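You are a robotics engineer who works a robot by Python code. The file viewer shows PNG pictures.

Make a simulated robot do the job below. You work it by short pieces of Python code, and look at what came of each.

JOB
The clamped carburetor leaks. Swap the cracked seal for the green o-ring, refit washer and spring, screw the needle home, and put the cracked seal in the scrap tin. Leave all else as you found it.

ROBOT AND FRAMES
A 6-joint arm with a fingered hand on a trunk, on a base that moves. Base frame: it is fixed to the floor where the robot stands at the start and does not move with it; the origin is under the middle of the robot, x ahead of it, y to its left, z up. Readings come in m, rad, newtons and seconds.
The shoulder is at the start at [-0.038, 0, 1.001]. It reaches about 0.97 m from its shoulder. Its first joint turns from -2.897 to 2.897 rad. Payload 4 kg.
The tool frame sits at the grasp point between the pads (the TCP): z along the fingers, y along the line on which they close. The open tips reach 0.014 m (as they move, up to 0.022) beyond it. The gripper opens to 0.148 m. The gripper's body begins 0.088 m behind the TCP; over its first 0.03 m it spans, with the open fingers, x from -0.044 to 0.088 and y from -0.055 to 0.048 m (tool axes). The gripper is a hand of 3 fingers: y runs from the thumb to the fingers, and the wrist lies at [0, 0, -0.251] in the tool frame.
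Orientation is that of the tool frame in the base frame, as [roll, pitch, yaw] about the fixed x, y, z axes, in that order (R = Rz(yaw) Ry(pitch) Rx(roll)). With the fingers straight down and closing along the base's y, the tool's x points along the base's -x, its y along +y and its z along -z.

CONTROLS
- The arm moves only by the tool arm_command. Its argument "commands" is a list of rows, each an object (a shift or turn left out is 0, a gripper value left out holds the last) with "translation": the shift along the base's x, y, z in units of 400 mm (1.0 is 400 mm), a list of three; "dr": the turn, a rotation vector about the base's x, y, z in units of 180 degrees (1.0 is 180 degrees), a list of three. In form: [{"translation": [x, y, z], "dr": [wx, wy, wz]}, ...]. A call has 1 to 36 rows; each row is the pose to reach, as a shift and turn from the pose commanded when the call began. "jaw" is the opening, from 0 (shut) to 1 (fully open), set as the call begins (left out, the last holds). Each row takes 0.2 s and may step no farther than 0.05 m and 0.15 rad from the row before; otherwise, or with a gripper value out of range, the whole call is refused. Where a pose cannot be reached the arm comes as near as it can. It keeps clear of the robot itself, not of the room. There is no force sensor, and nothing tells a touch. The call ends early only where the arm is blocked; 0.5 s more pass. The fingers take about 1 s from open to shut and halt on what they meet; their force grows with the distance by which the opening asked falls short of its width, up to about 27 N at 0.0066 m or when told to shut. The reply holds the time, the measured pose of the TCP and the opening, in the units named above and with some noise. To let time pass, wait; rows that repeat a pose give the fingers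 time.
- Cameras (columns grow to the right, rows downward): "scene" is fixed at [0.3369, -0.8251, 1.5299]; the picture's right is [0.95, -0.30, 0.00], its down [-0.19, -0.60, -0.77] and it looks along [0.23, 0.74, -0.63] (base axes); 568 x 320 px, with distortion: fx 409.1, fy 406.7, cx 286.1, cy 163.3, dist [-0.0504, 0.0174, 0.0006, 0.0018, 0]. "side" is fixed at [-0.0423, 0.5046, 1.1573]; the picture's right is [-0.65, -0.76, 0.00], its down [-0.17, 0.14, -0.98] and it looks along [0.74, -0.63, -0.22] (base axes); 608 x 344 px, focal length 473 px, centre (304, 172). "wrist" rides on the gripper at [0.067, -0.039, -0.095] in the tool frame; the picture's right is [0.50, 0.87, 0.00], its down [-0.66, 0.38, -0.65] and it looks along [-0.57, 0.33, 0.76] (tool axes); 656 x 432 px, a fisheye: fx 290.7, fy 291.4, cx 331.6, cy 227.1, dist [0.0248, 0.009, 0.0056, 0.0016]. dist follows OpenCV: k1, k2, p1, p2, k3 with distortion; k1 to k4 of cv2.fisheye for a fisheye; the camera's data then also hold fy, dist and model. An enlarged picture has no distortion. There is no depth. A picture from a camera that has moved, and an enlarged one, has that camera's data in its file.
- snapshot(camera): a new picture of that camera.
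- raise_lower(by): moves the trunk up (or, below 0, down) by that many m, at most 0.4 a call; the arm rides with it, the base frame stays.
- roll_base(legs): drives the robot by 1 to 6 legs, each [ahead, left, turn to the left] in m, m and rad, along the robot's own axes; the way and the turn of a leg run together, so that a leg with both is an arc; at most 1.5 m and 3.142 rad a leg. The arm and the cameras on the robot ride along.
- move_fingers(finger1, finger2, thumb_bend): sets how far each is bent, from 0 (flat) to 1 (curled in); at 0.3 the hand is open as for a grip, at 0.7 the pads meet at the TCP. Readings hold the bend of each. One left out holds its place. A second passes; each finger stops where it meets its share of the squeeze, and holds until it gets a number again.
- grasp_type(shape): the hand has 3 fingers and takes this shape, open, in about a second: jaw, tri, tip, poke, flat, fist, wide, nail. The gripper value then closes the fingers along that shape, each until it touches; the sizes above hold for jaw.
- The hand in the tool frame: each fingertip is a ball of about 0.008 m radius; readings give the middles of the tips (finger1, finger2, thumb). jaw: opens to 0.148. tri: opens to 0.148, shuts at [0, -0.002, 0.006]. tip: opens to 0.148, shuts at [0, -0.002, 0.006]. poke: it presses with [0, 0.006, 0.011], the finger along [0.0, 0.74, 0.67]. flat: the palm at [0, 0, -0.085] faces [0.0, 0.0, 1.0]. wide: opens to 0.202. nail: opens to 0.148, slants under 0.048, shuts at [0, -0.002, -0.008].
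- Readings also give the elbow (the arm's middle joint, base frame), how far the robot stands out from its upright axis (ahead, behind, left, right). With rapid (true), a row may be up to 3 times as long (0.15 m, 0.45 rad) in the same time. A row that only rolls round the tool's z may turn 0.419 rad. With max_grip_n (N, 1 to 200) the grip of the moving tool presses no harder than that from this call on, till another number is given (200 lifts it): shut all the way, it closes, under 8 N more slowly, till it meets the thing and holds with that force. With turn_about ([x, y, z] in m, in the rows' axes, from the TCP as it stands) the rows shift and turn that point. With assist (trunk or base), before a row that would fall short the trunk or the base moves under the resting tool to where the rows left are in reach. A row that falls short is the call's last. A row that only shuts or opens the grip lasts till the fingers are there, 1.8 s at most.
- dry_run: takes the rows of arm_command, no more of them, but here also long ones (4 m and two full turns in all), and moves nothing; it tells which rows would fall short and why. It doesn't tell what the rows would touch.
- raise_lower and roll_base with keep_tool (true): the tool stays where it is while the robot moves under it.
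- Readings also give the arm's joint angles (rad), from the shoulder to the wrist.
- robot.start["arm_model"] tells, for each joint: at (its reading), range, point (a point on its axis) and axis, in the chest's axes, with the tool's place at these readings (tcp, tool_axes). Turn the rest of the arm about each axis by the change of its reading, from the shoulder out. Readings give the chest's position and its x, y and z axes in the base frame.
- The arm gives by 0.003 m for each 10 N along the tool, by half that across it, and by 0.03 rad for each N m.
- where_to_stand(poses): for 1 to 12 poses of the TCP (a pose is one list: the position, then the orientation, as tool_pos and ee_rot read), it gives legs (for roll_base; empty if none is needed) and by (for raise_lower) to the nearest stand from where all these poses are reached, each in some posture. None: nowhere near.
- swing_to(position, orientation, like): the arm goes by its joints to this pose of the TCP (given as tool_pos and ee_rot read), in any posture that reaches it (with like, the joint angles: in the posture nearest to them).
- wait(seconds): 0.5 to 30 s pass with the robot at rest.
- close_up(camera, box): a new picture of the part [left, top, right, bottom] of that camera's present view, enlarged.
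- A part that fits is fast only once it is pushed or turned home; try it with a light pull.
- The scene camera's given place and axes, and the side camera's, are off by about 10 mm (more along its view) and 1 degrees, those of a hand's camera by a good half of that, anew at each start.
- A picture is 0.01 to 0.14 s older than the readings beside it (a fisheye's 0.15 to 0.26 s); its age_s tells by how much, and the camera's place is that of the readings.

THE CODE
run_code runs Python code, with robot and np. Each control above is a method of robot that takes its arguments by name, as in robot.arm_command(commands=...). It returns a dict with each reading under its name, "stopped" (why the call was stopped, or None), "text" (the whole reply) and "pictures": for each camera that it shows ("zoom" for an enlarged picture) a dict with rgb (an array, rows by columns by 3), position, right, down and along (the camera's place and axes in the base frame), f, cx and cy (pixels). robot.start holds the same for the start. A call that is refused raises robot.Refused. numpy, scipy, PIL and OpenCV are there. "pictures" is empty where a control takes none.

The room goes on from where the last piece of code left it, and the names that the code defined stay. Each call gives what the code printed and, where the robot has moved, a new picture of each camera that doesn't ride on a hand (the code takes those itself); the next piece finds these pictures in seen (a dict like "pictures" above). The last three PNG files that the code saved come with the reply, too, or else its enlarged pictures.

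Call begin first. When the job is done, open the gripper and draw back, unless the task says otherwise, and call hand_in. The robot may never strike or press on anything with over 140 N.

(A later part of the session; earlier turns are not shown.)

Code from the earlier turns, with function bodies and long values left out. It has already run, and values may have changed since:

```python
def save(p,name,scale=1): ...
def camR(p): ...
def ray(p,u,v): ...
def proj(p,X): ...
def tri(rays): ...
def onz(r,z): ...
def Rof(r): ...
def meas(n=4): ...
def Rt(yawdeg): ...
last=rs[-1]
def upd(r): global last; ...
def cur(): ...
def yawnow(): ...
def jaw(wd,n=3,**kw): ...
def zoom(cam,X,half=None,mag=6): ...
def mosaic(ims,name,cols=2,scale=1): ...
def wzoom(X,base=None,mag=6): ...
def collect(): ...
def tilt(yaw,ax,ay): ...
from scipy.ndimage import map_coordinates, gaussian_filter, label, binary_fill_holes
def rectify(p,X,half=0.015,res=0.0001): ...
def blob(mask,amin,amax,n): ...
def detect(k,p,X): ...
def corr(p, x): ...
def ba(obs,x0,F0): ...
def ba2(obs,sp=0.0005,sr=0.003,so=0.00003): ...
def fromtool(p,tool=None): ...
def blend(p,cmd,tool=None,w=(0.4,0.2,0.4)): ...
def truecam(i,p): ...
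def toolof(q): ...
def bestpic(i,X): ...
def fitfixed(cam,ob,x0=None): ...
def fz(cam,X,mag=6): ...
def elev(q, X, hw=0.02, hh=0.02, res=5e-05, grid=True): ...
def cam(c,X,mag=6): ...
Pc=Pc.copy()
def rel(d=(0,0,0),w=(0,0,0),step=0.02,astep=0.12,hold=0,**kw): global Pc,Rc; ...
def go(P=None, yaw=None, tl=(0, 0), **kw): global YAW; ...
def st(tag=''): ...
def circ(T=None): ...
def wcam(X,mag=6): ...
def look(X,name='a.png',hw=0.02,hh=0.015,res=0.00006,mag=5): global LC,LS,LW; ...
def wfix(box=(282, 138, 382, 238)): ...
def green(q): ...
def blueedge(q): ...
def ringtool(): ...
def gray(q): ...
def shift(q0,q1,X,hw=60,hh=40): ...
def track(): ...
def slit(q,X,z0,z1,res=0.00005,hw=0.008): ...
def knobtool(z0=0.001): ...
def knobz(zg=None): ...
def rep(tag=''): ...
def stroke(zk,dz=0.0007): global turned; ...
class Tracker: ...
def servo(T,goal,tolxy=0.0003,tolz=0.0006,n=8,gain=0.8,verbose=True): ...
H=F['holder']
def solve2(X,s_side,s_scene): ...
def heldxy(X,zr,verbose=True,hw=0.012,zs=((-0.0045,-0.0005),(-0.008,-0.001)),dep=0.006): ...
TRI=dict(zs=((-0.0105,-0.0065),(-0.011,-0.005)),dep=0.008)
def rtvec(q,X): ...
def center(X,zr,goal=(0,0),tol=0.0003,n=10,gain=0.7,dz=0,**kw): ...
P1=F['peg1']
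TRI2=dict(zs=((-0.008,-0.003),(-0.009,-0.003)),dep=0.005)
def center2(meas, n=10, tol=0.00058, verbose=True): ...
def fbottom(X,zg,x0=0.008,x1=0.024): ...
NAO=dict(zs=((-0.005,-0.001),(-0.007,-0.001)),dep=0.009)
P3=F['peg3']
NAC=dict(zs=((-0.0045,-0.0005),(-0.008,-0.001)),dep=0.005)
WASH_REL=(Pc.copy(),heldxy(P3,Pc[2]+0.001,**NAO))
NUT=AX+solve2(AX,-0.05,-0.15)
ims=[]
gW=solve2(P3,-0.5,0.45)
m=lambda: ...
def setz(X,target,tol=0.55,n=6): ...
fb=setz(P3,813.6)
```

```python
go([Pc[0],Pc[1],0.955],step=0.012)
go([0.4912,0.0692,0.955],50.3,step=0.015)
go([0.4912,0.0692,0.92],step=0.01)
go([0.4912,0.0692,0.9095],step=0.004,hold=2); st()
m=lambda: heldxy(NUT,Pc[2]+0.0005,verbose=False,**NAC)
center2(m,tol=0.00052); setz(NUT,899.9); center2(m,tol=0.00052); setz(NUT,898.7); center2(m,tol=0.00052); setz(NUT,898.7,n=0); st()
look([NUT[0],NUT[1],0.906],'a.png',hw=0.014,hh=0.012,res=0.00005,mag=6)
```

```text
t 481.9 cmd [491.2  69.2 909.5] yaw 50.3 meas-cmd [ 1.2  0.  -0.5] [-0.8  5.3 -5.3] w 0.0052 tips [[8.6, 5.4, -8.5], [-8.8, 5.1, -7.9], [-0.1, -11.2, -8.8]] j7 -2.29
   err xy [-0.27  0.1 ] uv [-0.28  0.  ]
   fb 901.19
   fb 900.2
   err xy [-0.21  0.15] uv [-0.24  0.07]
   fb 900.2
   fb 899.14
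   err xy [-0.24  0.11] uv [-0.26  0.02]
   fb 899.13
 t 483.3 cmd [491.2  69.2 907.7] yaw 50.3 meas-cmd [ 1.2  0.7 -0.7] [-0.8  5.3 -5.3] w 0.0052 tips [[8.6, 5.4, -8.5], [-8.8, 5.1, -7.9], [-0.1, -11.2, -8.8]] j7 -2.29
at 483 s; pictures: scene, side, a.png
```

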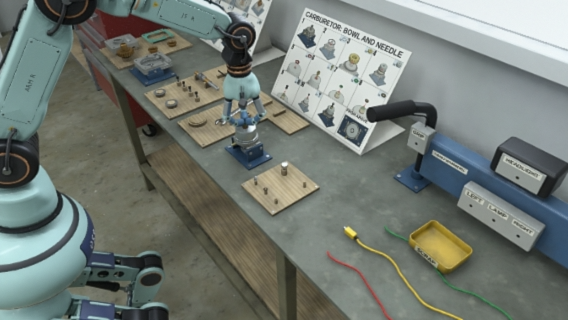

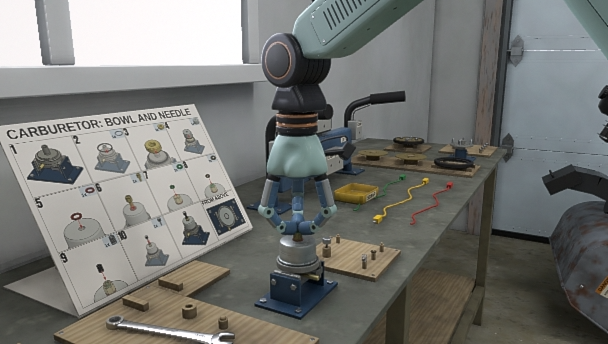

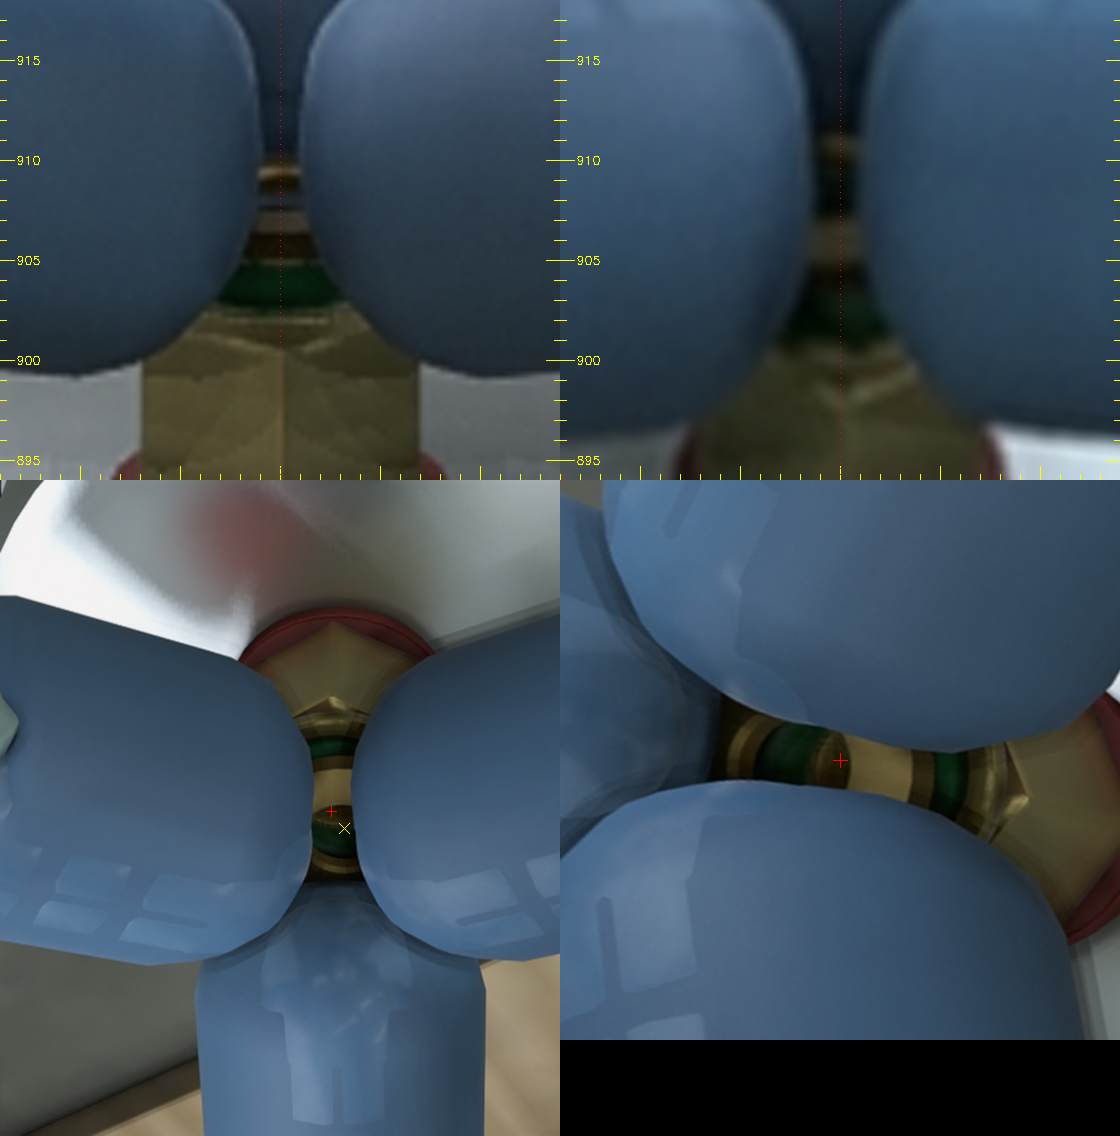

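```python
jaw(0.02,6); st()
rel([0,0,0.008],step=0.002,hold=1)
look([NUT[0],NUT[1],0.9077],'a.png',hw=0.014,hh=0.012,res=0.00005,mag=6)
```

```text
t 485.3 cmd [491.2  69.2 907.7] yaw 50.3 meas-cmd [ 1.2  0.7 -0.6] [-0.8  5.3 -5.3] w 0.0198 tips [[15.2, 9.9, -8.5], [-15.7, 9.5, -8.1], [0.1, -17.4, -8.2]] j7 -2.29
at 486 s; pictures: scene, side, a.png
```

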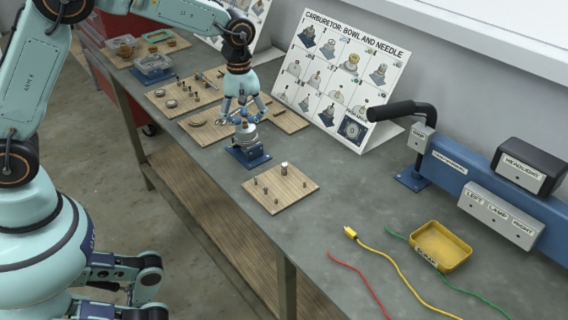

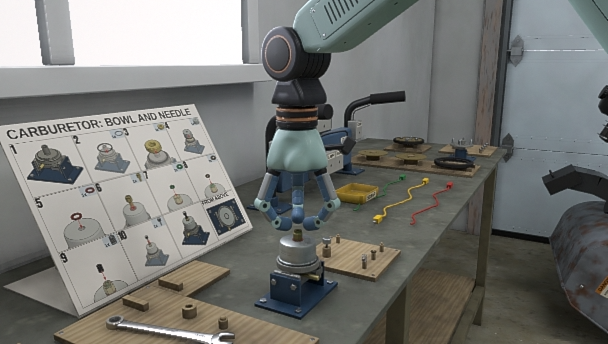

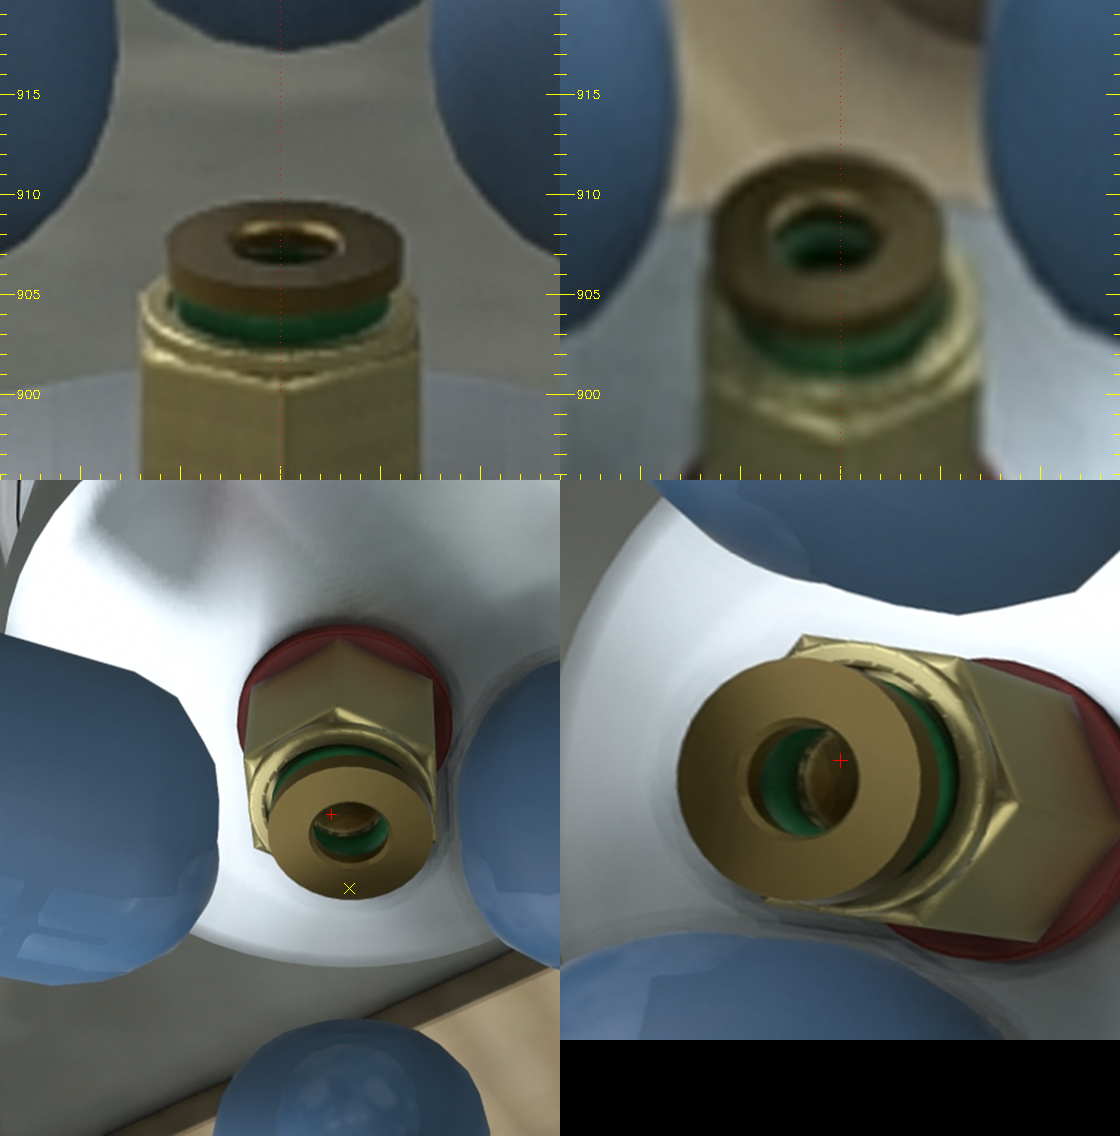

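```python
rel([0.0005,0,-0.0088],step=0.002,hold=2)
gN=np.array([0.0002,-0.0001])
mo=lambda: heldxy(NUT,Pc[2]+0.001,verbose=False,**NAO)-gN
center2(mo,tol=0.00052); setz(NUT,896.8); center2(mo,tol=0.00052); fb=setz(NUT,896.8,n=0)
assert 896.2<fb<897.5
jaw(0.0,10,max_grip_n=3); print(fbottom(NUT,0.898)); heldxy(NUT,Pc[2]+0.0005,**NAC); st()
look([NUT[0],NUT[1],0.9077],'b.png',hw=0.014,hh=0.012,res=0.00007,mag=6)
jaw(0.02,6)
look([NUT[0],NUT[1],0.9077],'a.png',hw=0.014,hh=0.012,res=0.00005,mag=6)
```

```text
err xy [-0.36  0.78] uv [-0.61  0.61]
   err xy [0.46 0.65] uv [0.2  0.77]
   err xy [0.5  0.62] uv [0.26 0.75]
   err xy [ 0.17 -0.4 ] uv [ 0.29 -0.32]
   fb 897.66
   fb 897.41
   fb 897.36
   fb 896.29
   err xy [-0.36 -0.36] uv [-0.21 -0.46]
   fb 896.28
[898.11 898.17]
slits [array([0.38, 0.04, 4.35]), array([-0.02,  0.03,  3.05])] offset [-0.13 -0.4 ]
 t 494.9 cmd [491.7  68.3 905.7] yaw 50.3 meas-cmd [ 1.5  0.1 -0.7] [-0.8  5.3 -5.3] w 0.0069 tips [[9.1, 4.9, -9.4], [-9.5, 4.9, -6.9], [-0.4, -11.8, -9.6]] j7 -2.292
at 497 s; pictures: scene, side, b.png, a.png
```

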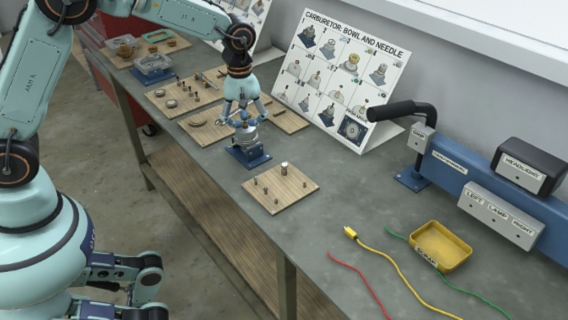

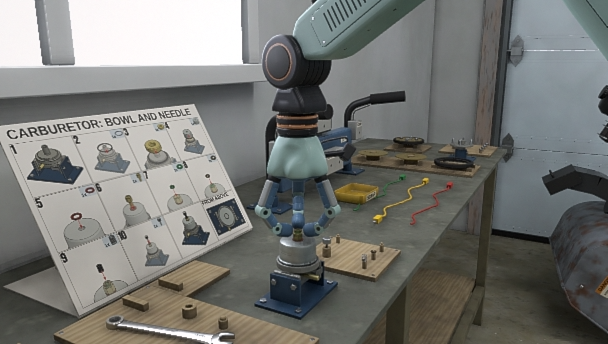

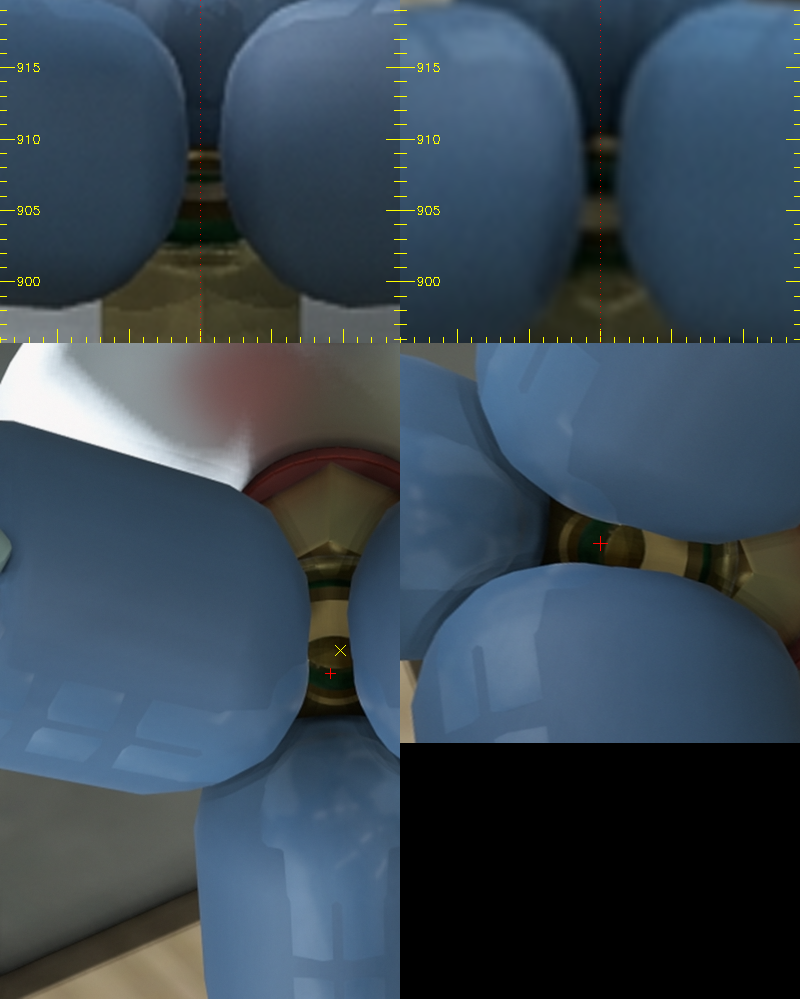

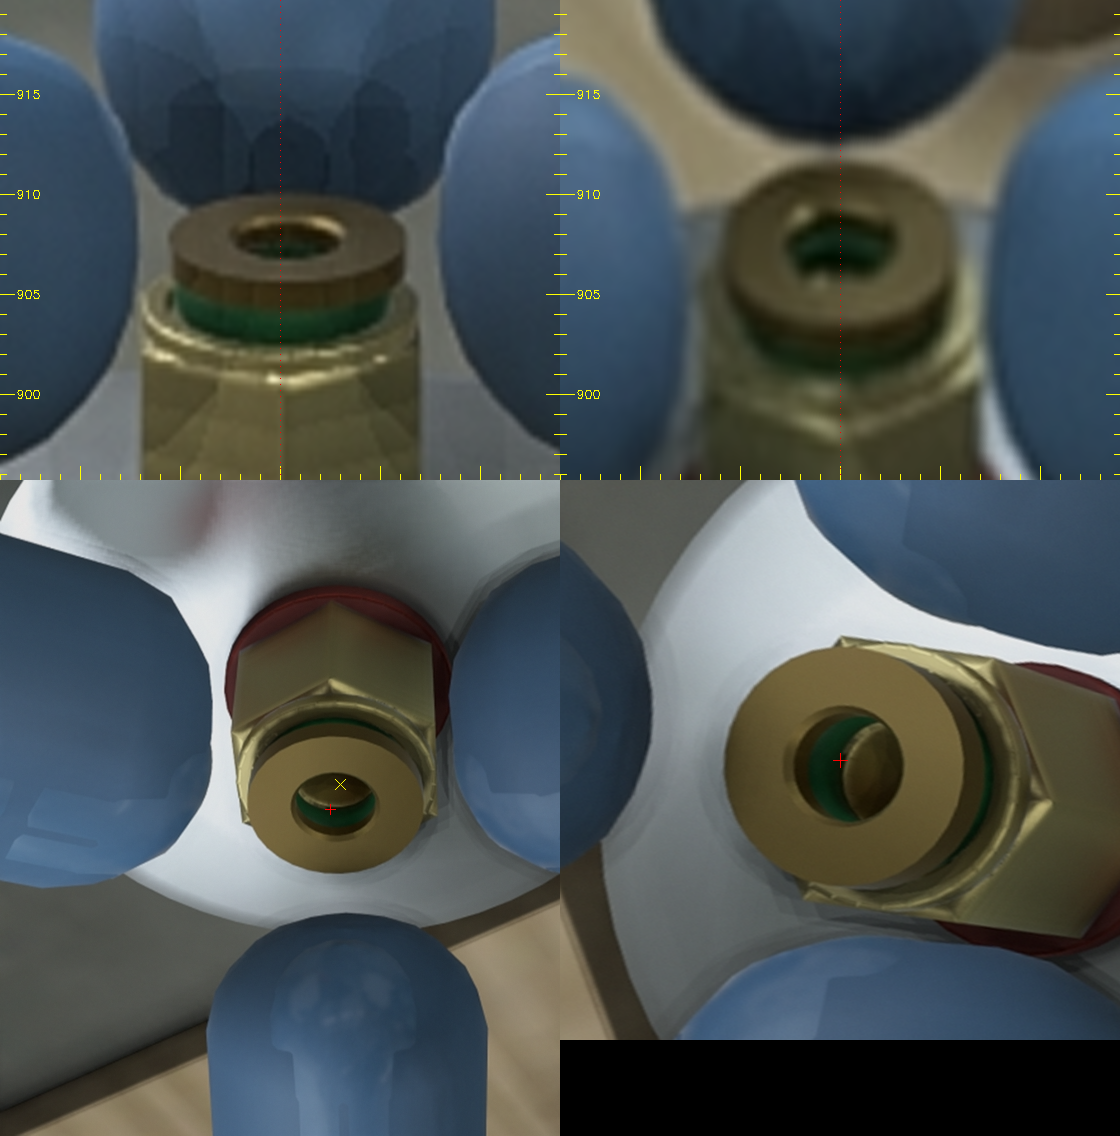

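```python
def washer_off(z=0.9069):
    out=[]
    for c in ['side','scene']:
        X=[NUT[0],NUT[1],z]; im=elev(cam(c,X),X,0.009,0.0005,0.000025,grid=False).astype(float).mean(0)
        f=gaussian_filter(im,(3,0)); s=f[:,2]/(f[:,0]+1); n=len(s)
        g=np.gradient(s); xs=(np.arange(n)-n/2)*0.025
        l=(xs>-7.2)&(xs<-4.8); r=(xs>4.8)&(xs<7.2)
        xl=xs[l][np.argmin(g[l])]; xr=xs[r][np.argmax(g[r])]; out.append(((xl+xr)/2,xr-xl))
    return solve2(NUT,out[0][0],out[1][0]),np.round(out,2).tolist()
print(washer_off(0.9075))
gN=np.array([0.0002,0.00055]); center2(mo,tol=0.00052); fb=setz(NUT,896.7); center2(mo,tol=0.00052)
for wd in [0.0095,0.0088,0.0081,0.0075,0.007]:
    jaw(wd,6); w_=last['grip_width']; jaw(0.02,5)
    o,info=washer_off(0.9075); print(wd,w_,np.round(o*1000,2),info)
    if o[1]>-0.00025: break
look([NUT[0],NUT[1],0.9077],'a.png',hw=0.014,hh=0.012,res=0.00005,mag=6)
```

```text
(array([0.0001, 0.0005]), [[-0.5, 13.35], [0.04, 11.58]])
   err xy [-0.47 -0.95] uv [-0.12 -1.05]
   err xy [-0.47 -0.95] uv [-0.12 -1.05]
   err xy [-0.16  0.09] uv [-0.19  0.03]
   fb 896.05
   fb 897.12
   err xy [-0.17  0.07] uv [-0.18  0.  ]
0.0095 0.0093 [ 0.71 -1.31] [[0.56, 12.68], [0.93, 12.5]]
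0.0088 0.0091 [-0.1  -0.68] [[0.59, 13.18], [0.03, 11.55]]
0.0081 0.0072 [ 0.5  -1.12] [[0.55, 13.1], [0.69, 12.98]]
0.0075 0.0073 [-0.22 -0.21] [[0.3, 13.15], [-0.17, 11.2]]
at 513 s; pictures: scene, side, a.png
```

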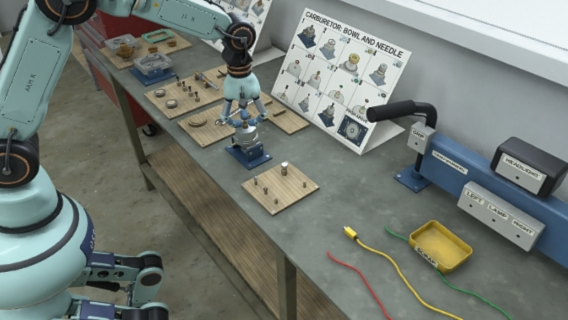

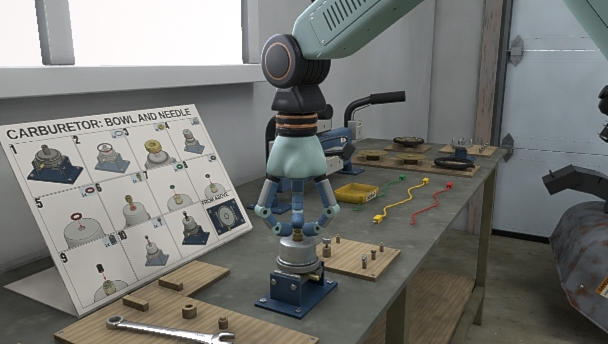

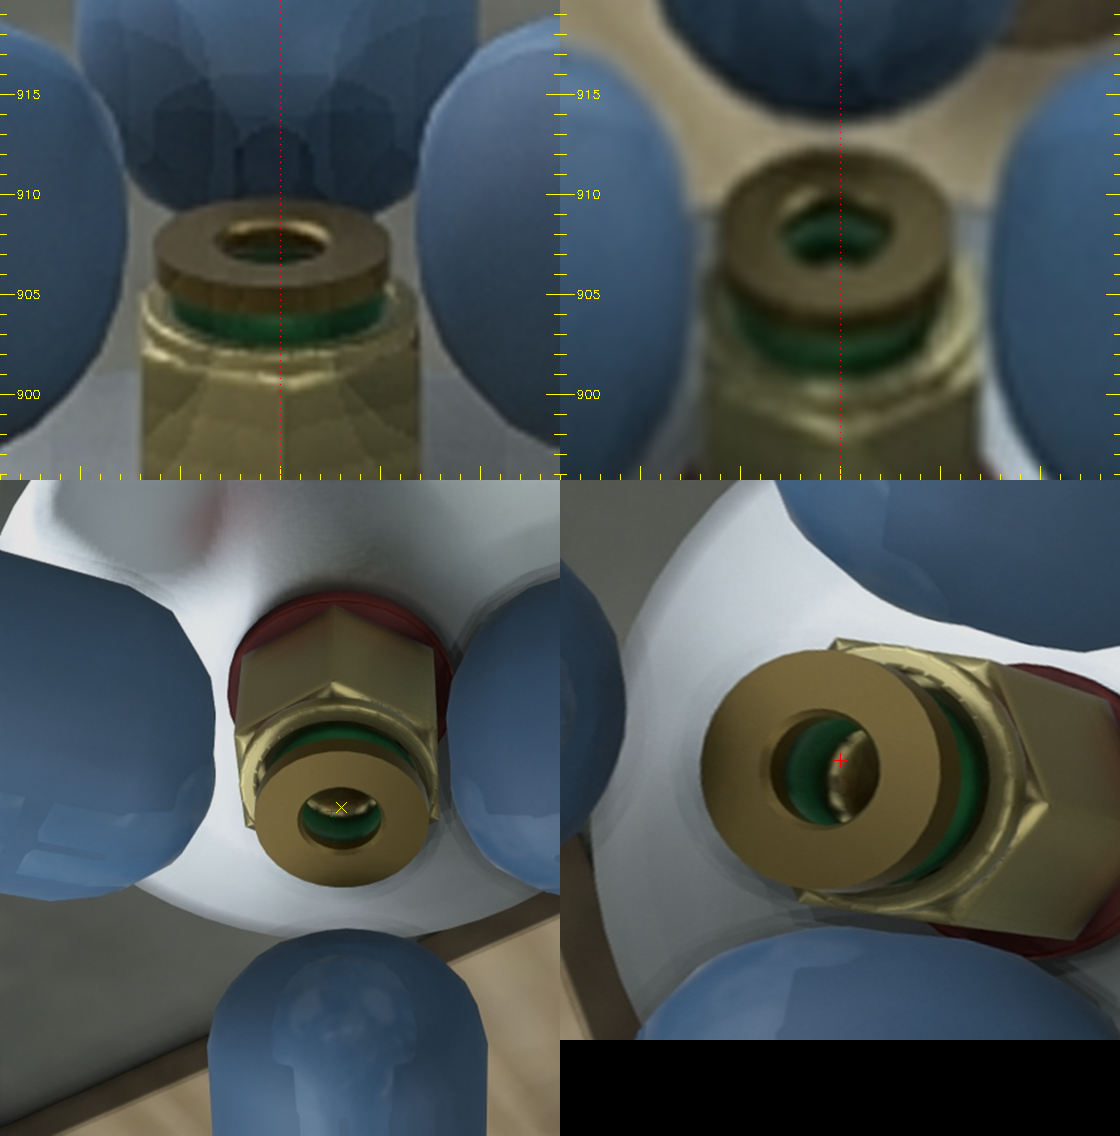

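```python
w0=solve2(NUT,-0.42,-0.3); print(w0)
class Fixed(Tracker):
    def __call__(s):
        s.P0=Pc.copy(); return Tracker.__call__(s)
TW=Fixed([NUT[0]+w0[0],NUT[1]+w0[1],0.9074],hw=20,hh=9)
gN=np.array([-0.0001,-0.0005]); center2(mo,tol=0.00052); fb=setz(NUT,896.7); center2(mo,tol=0.00052)
print(np.round((TW()-[*NUT,0.9074])*1000,2),TW.q)
for wd in [0.0115,0.011,0.0105,0.010,0.0095,0.009,0.0085,0.008]:
    jaw(wd,6); w_=last['grip_width']; jaw(0.02,5)
    o=TW()-[*NUT,0.9074]; print(wd,w_,np.round(o*1000,2),TW.q)
    if o[1]<0.00028: break
look([NUT[0],NUT[1],0.9077],'a.png',hw=0.014,hh=0.012,res=0.00005,mag=6)
```

```text
[-0.0002  0.0007]
   err xy [0.13 0.96] uv [-0.21  0.94]
   err xy [0.13 0.96] uv [-0.21  0.94]
   err xy [-0.15 -0.02] uv [-0.13 -0.07]
   fb 896.97
   err xy [-0.15 -0.02] uv [-0.13 -0.07]
[-0.19  0.66  0.01] ([0.946, 0.995], 0.01)
0.0115 0.0119 [-0.48  0.02  0.05] ([0.862, 0.929], 0.05)
at 518 s; pictures: scene, side, a.png
```

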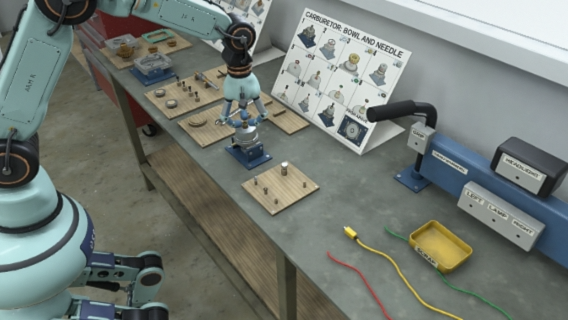

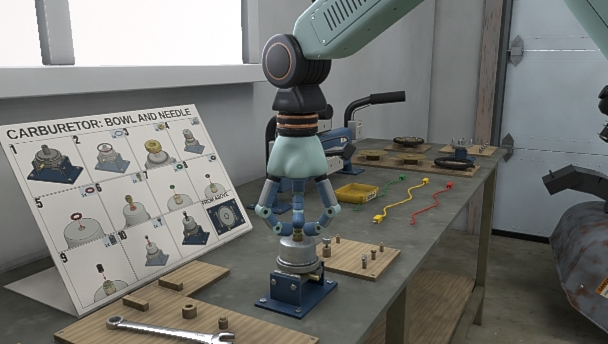

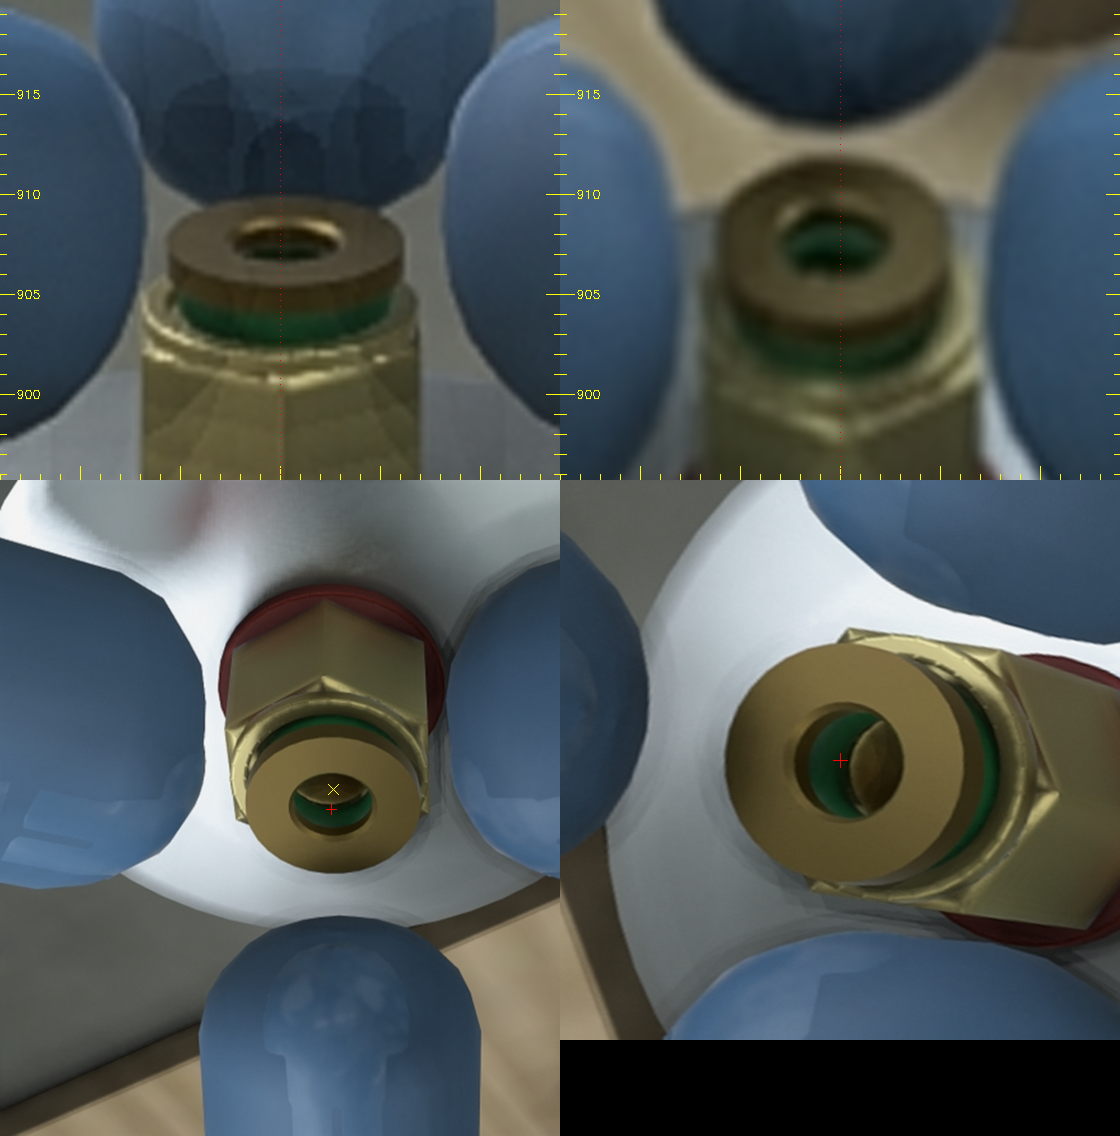

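```python
rel([0,0,0.012],step=0.003)
go([Pc[0],Pc[1],0.965],step=0.012)
upd(robot.grasp_type(shape='tri')); jaw(0.019,6)
go([0.4806,-0.0692,0.965],45.5,step=0.02)
go([0.4806,-0.0692,0.86],step=0.02)
go([0.4806,-0.0692,0.8368],step=0.004,hold=2); st()
gS=solve2(P1,-0.7,0.55); print(gS)
m=lambda: heldxy(P1,Pc[2]-0.006,verbose=False,**TRI)-gS
center2(m,tol=0.00052)
look([P1[0],P1[1],0.828],'b.png',hw=0.016,hh=0.016,res=0.00007,mag=6)
jaw(0.0,10,max_grip_n=3); st(); print(circ())
rel([0,0,0.007],step=0.001,hold=2)
look([P1[0],P1[1],0.832],'a.png',hw=0.016,hh=0.016,res=0.00005,mag=6)
```

```text
t 530.1 cmd [480.6 -69.2 836.8] yaw 45.5 meas-cmd [ 1.3 -1.  -0.3] [ 0.3 -4.   3.5] w 0.0192 tips [[14.7, 8.4, 6.0], [-14.7, 7.4, 5.1], [0.2, -17.0, 5.6]] j7 -2.532
[0.0006 0.0003]
   err xy [ 0.59 -1.14] uv [ 0.95 -0.87]
   err xy [-0.37 -0.88] uv [-0.05 -0.96]
   err xy [-0.01  0.09] uv [-0.04  0.09]
 t 534.1 cmd [480.5 -68.5 836.8] yaw 45.5 meas-cmd [ 1.5  1.8 -0.9] [ 0.3 -4.   3.5] w 0.005 tips [[9.4, 5.6, 6.5], [-10.4, 6.1, 6.4], [-0.1, -9.5, 6.1]] j7 -2.529
(array([-0.61,  1.36]), 10.87, array([6.5, 6.4, 6.1]))
at 536 s; pictures: scene, side, b.png, a.png
```

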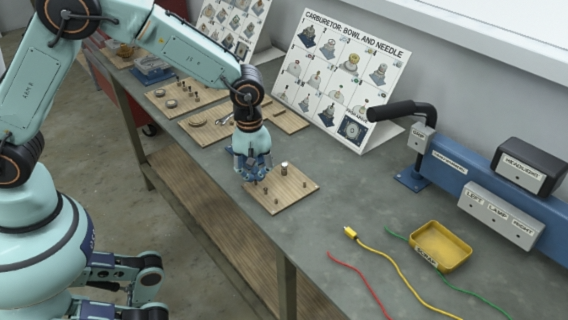

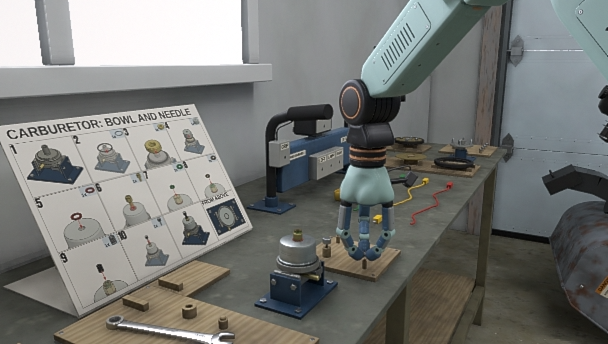

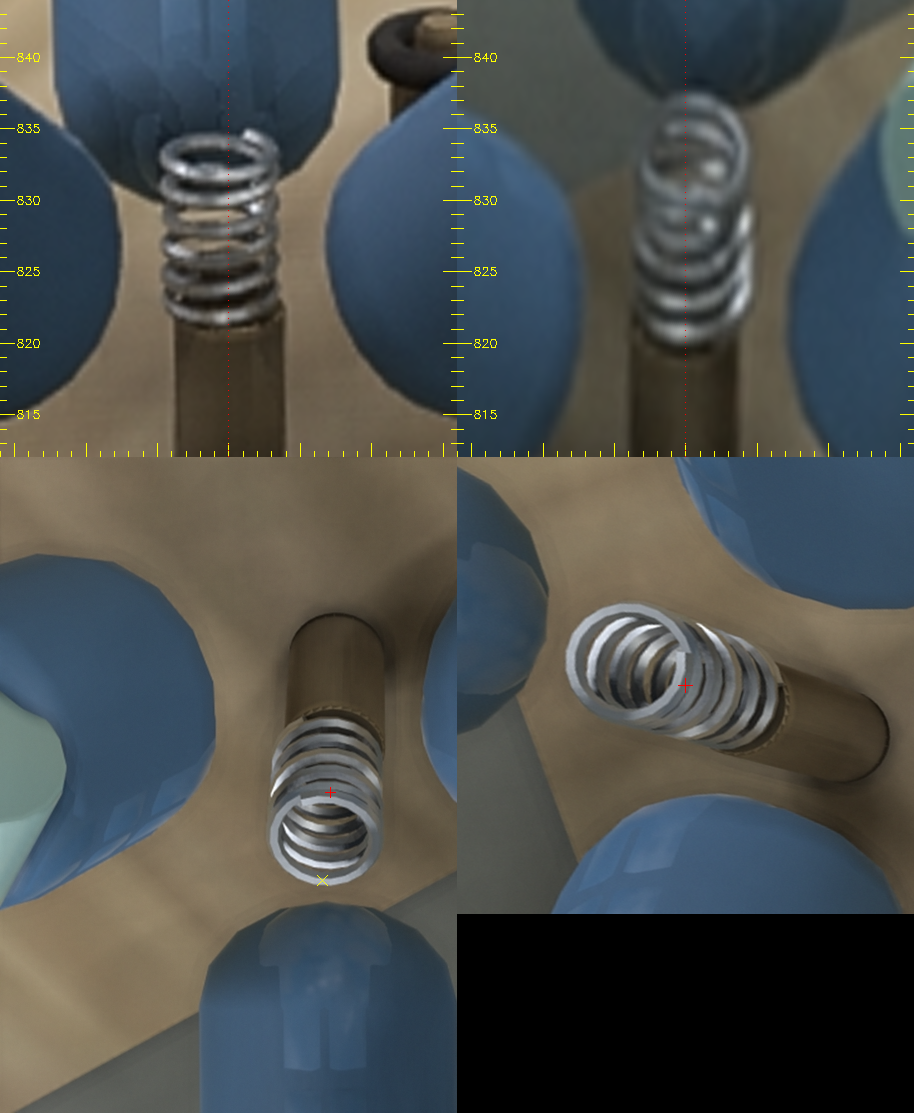

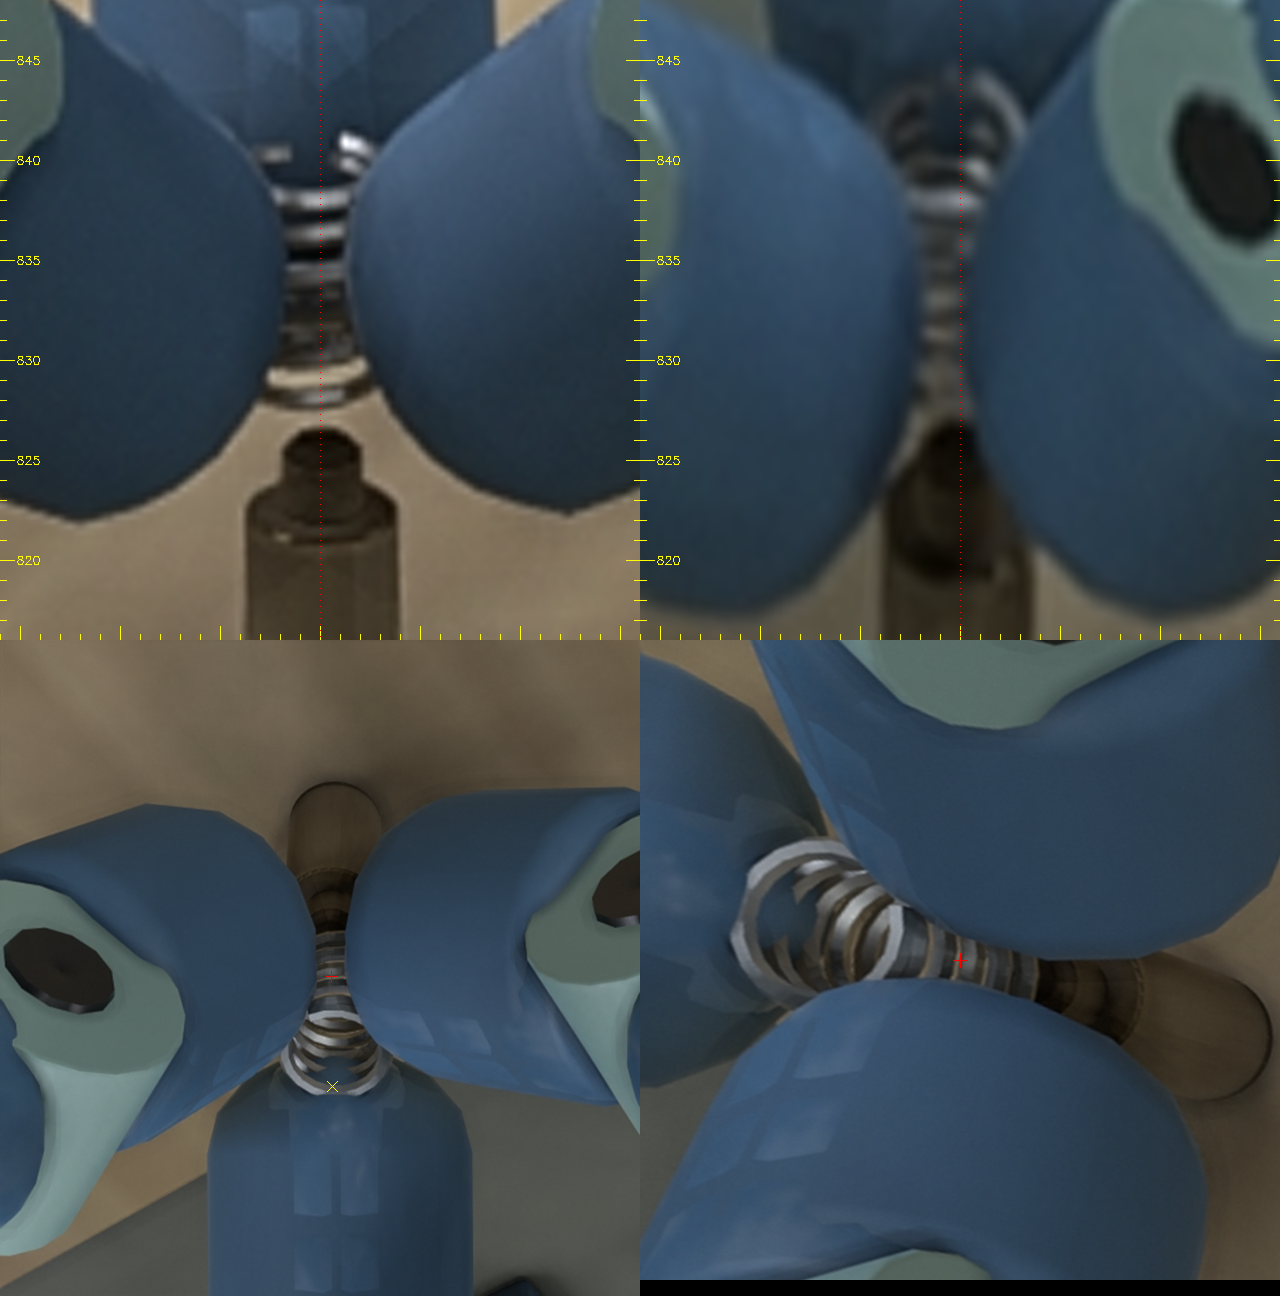

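```python
go([Pc[0],Pc[1],0.965],step=0.012)
go([0.4915,0.0685,0.965],50.3,step=0.015)
go([0.4915,0.0685,0.935],step=0.01)
go([0.4915,0.0685,0.9255],step=0.004,hold=2); st()
gN=np.array([-0.0002,0.0])
m=lambda: heldxy(NUT,Pc[2]-0.007,verbose=False,**TRI2)-gN
center2(m,tol=0.00052); setz(NUT,902.7); center2(m,tol=0.00052); st()
look([NUT[0],NUT[1],0.912],'a.png',hw=0.014,hh=0.014,res=0.00005,mag=6)
```

```text
t 543.0 cmd [491.5  68.5 925.5] yaw 50.3 meas-cmd [ 2.  -1.1 -0.6] [-0.4  1.1 -3.3] w 0.0058 tips [[9.4, 5.6, 6.5], [-10.0, 6.6, 5.4], [-0.1, -9.5, 6.1]] j7 -2.293
   err xy [ 0.42 -0.04] uv [0.41 0.11]
   fb 904.88
   fb 903.9
   fb 902.3
   err xy [-0.68  0.51] uv [-0.81  0.25]
   err xy [0.3  0.18] uv [0.22 0.28]
 t 545.3 cmd [491.8  68.4 923.1] yaw 50.3 meas-cmd [ 1.3 -0.8 -0.3] [-0.4  1.1 -3.3] w 0.0057 tips [[9.8, 5.9, 5.4], [-9.8, 5.9, 6.2], [-0.1, -9.5, 6.1]] j7 -2.293
at 545 s; pictures: scene, side, a.png
```

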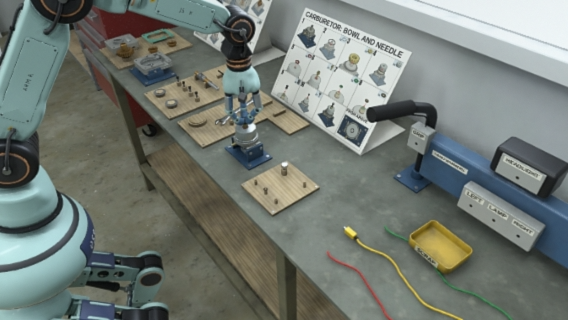

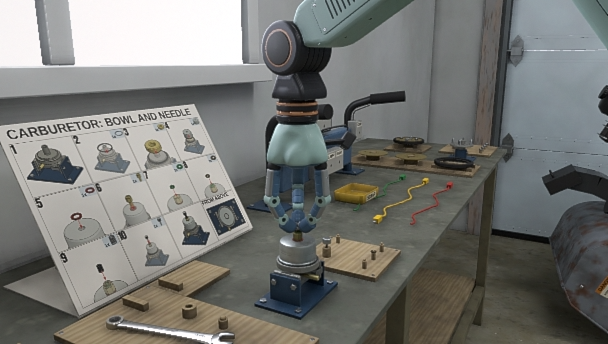

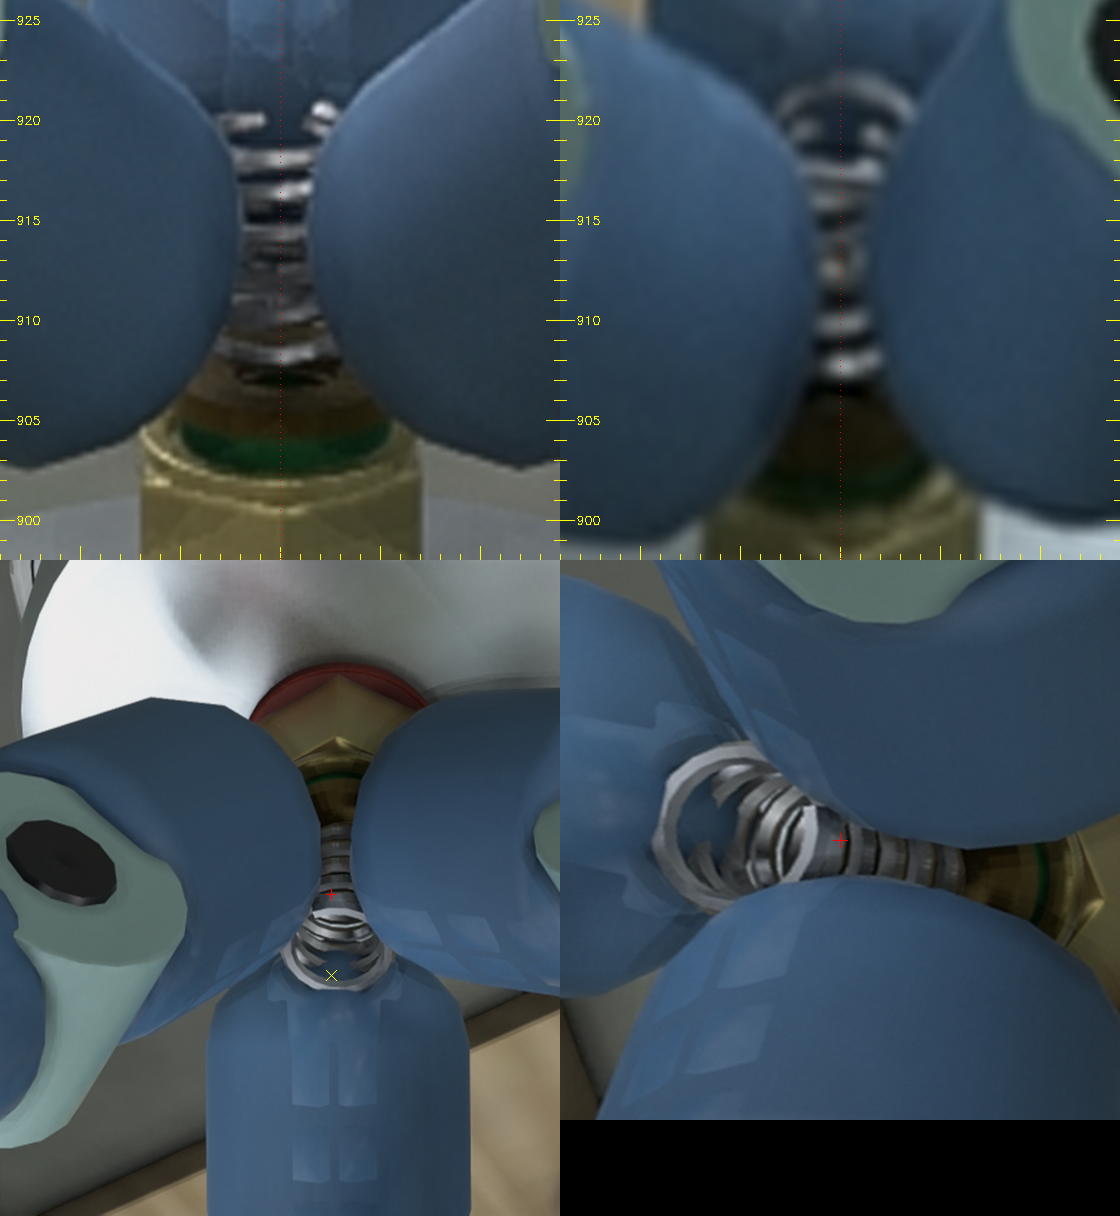

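```python
setz(NUT,901.4,tol=0.6); e=center2(m,n=0)
assert np.linalg.norm(e)<0.0008
jaw(0.011,5); jaw(0.02,4); st()
look([NUT[0],NUT[1],0.912],'a.png',hw=0.014,hh=0.014,res=0.00005,mag=6)
```

```text
fb 902.61
   fb 901.66
   err xy [0.39 0.21] uv [0.29 0.33]
 t 549.0 cmd [491.8  68.4 922.4] yaw 50.3 meas-cmd [ 1.5  0.  -0.9] [-0.4  1.1 -3.3] w 0.0199 tips [[15.4, 8.8, 5.5], [-14.6, 8.8, 5.2], [-0.1, -17.4, 6.7]] j7 -2.293
at 549 s; pictures: scene, side, a.png
```

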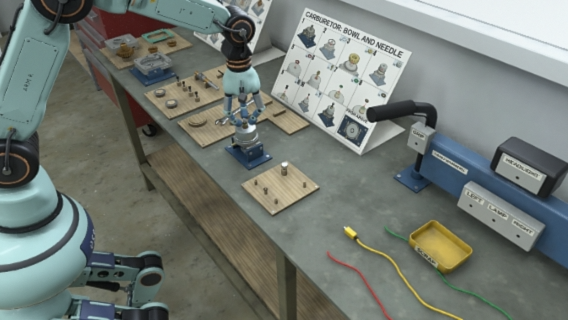

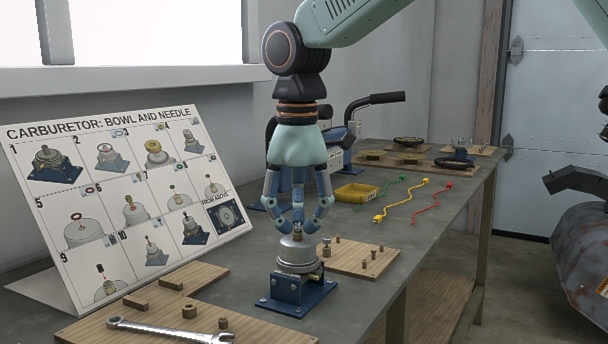

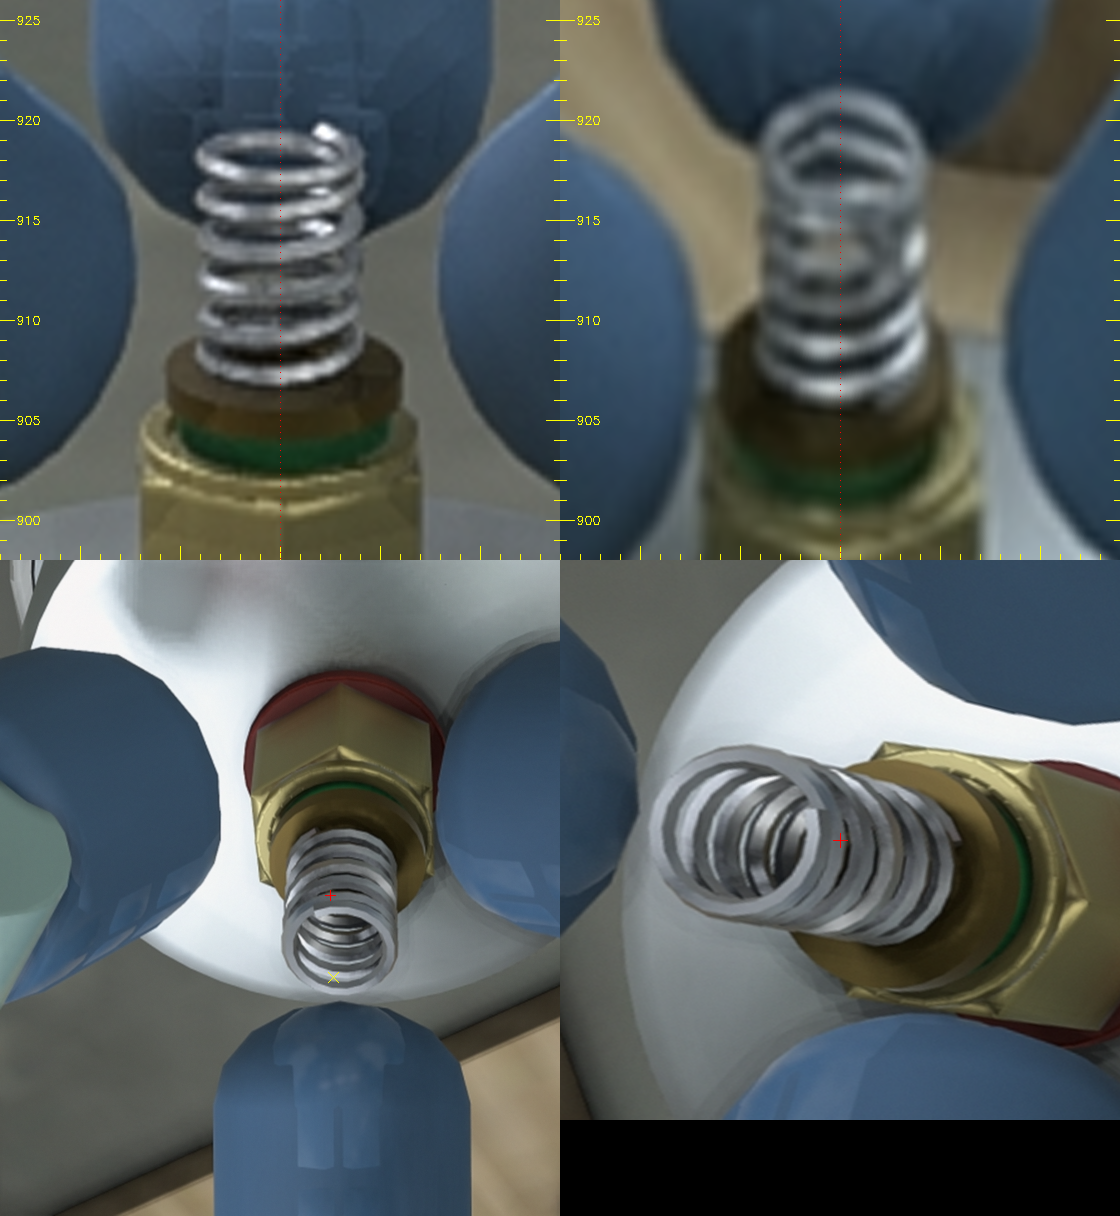

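```python
rel([0,0,0.022],step=0.004)
go([Pc[0],Pc[1],0.97],step=0.012)
jaw(0.03,4)
go([0.5595,-0.0553,0.97],45,step=0.02)
go([0.5595,-0.0553,0.87],step=0.02)
go([0.5595,-0.0553,0.8448],step=0.005,hold=2); st()
m=lambda: heldxy(H,Pc[2]-0.006,verbose=False,hw=0.018,zs=((-0.0105,-0.0065),(-0.012,-0.006)),dep=0.012)
center2(m,tol=0.00052)
jaw(0.0,10,max_grip_n=4); st(); print(circ())
look(H+[0,0,0.010],'b.png',hw=0.016,hh=0.018,res=0.00007,mag=6)
jaw(0.0,5,max_grip_n=10)
rel([0,0,0.022],step=0.0015,hold=2); st()
look(H+[0,0,0.024],'a.png',hw=0.014,hh=0.024,res=0.00005,mag=6)
```

```text
t 557.9 cmd [559.5 -55.3 844.8] yaw 45 meas-cmd [ 2.5 -0.4 -0.7] [1.8 4.7 5.2] w 0.0306 tips [[19.8, 13.0, 6.6], [-20.2, 12.2, 5.9], [-0.2, -22.9, 4.8]] j7 -2.47
   err xy [-0.69  0.21] uv [-0.72 -0.04]
   err xy [-0.72  0.21] uv [-0.75 -0.05]
   err xy [ 0.25 -0.12] uv [ 0.28 -0.03]
 t 562.3 cmd [560.1 -55.5 844.8] yaw 45 meas-cmd [ 2.  -0.9 -0.7] [1.8 4.7 5.2] w 0.0117 tips [[10.8, 6.8, 5.9], [-13.1, 7.3, 5.6], [-0.1, -13.4, 6.2]] j7 -2.471
(array([-1.29,  0.28]), 13.74, array([5.9, 5.6, 6.2]))
 t 566.9 cmd [560.1 -55.5 866.8] yaw 45 meas-cmd [ 1.9 -0.9 -1.3] [ 1.1  2.5 -1.8] w 0.0115 tips [[11.2, 6.3, 5.8], [-12.8, 6.9, 5.0], [0.1, -12.4, 5.4]] j7 -2.464
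at 567 s; pictures: scene, side, b.png, a.png
```

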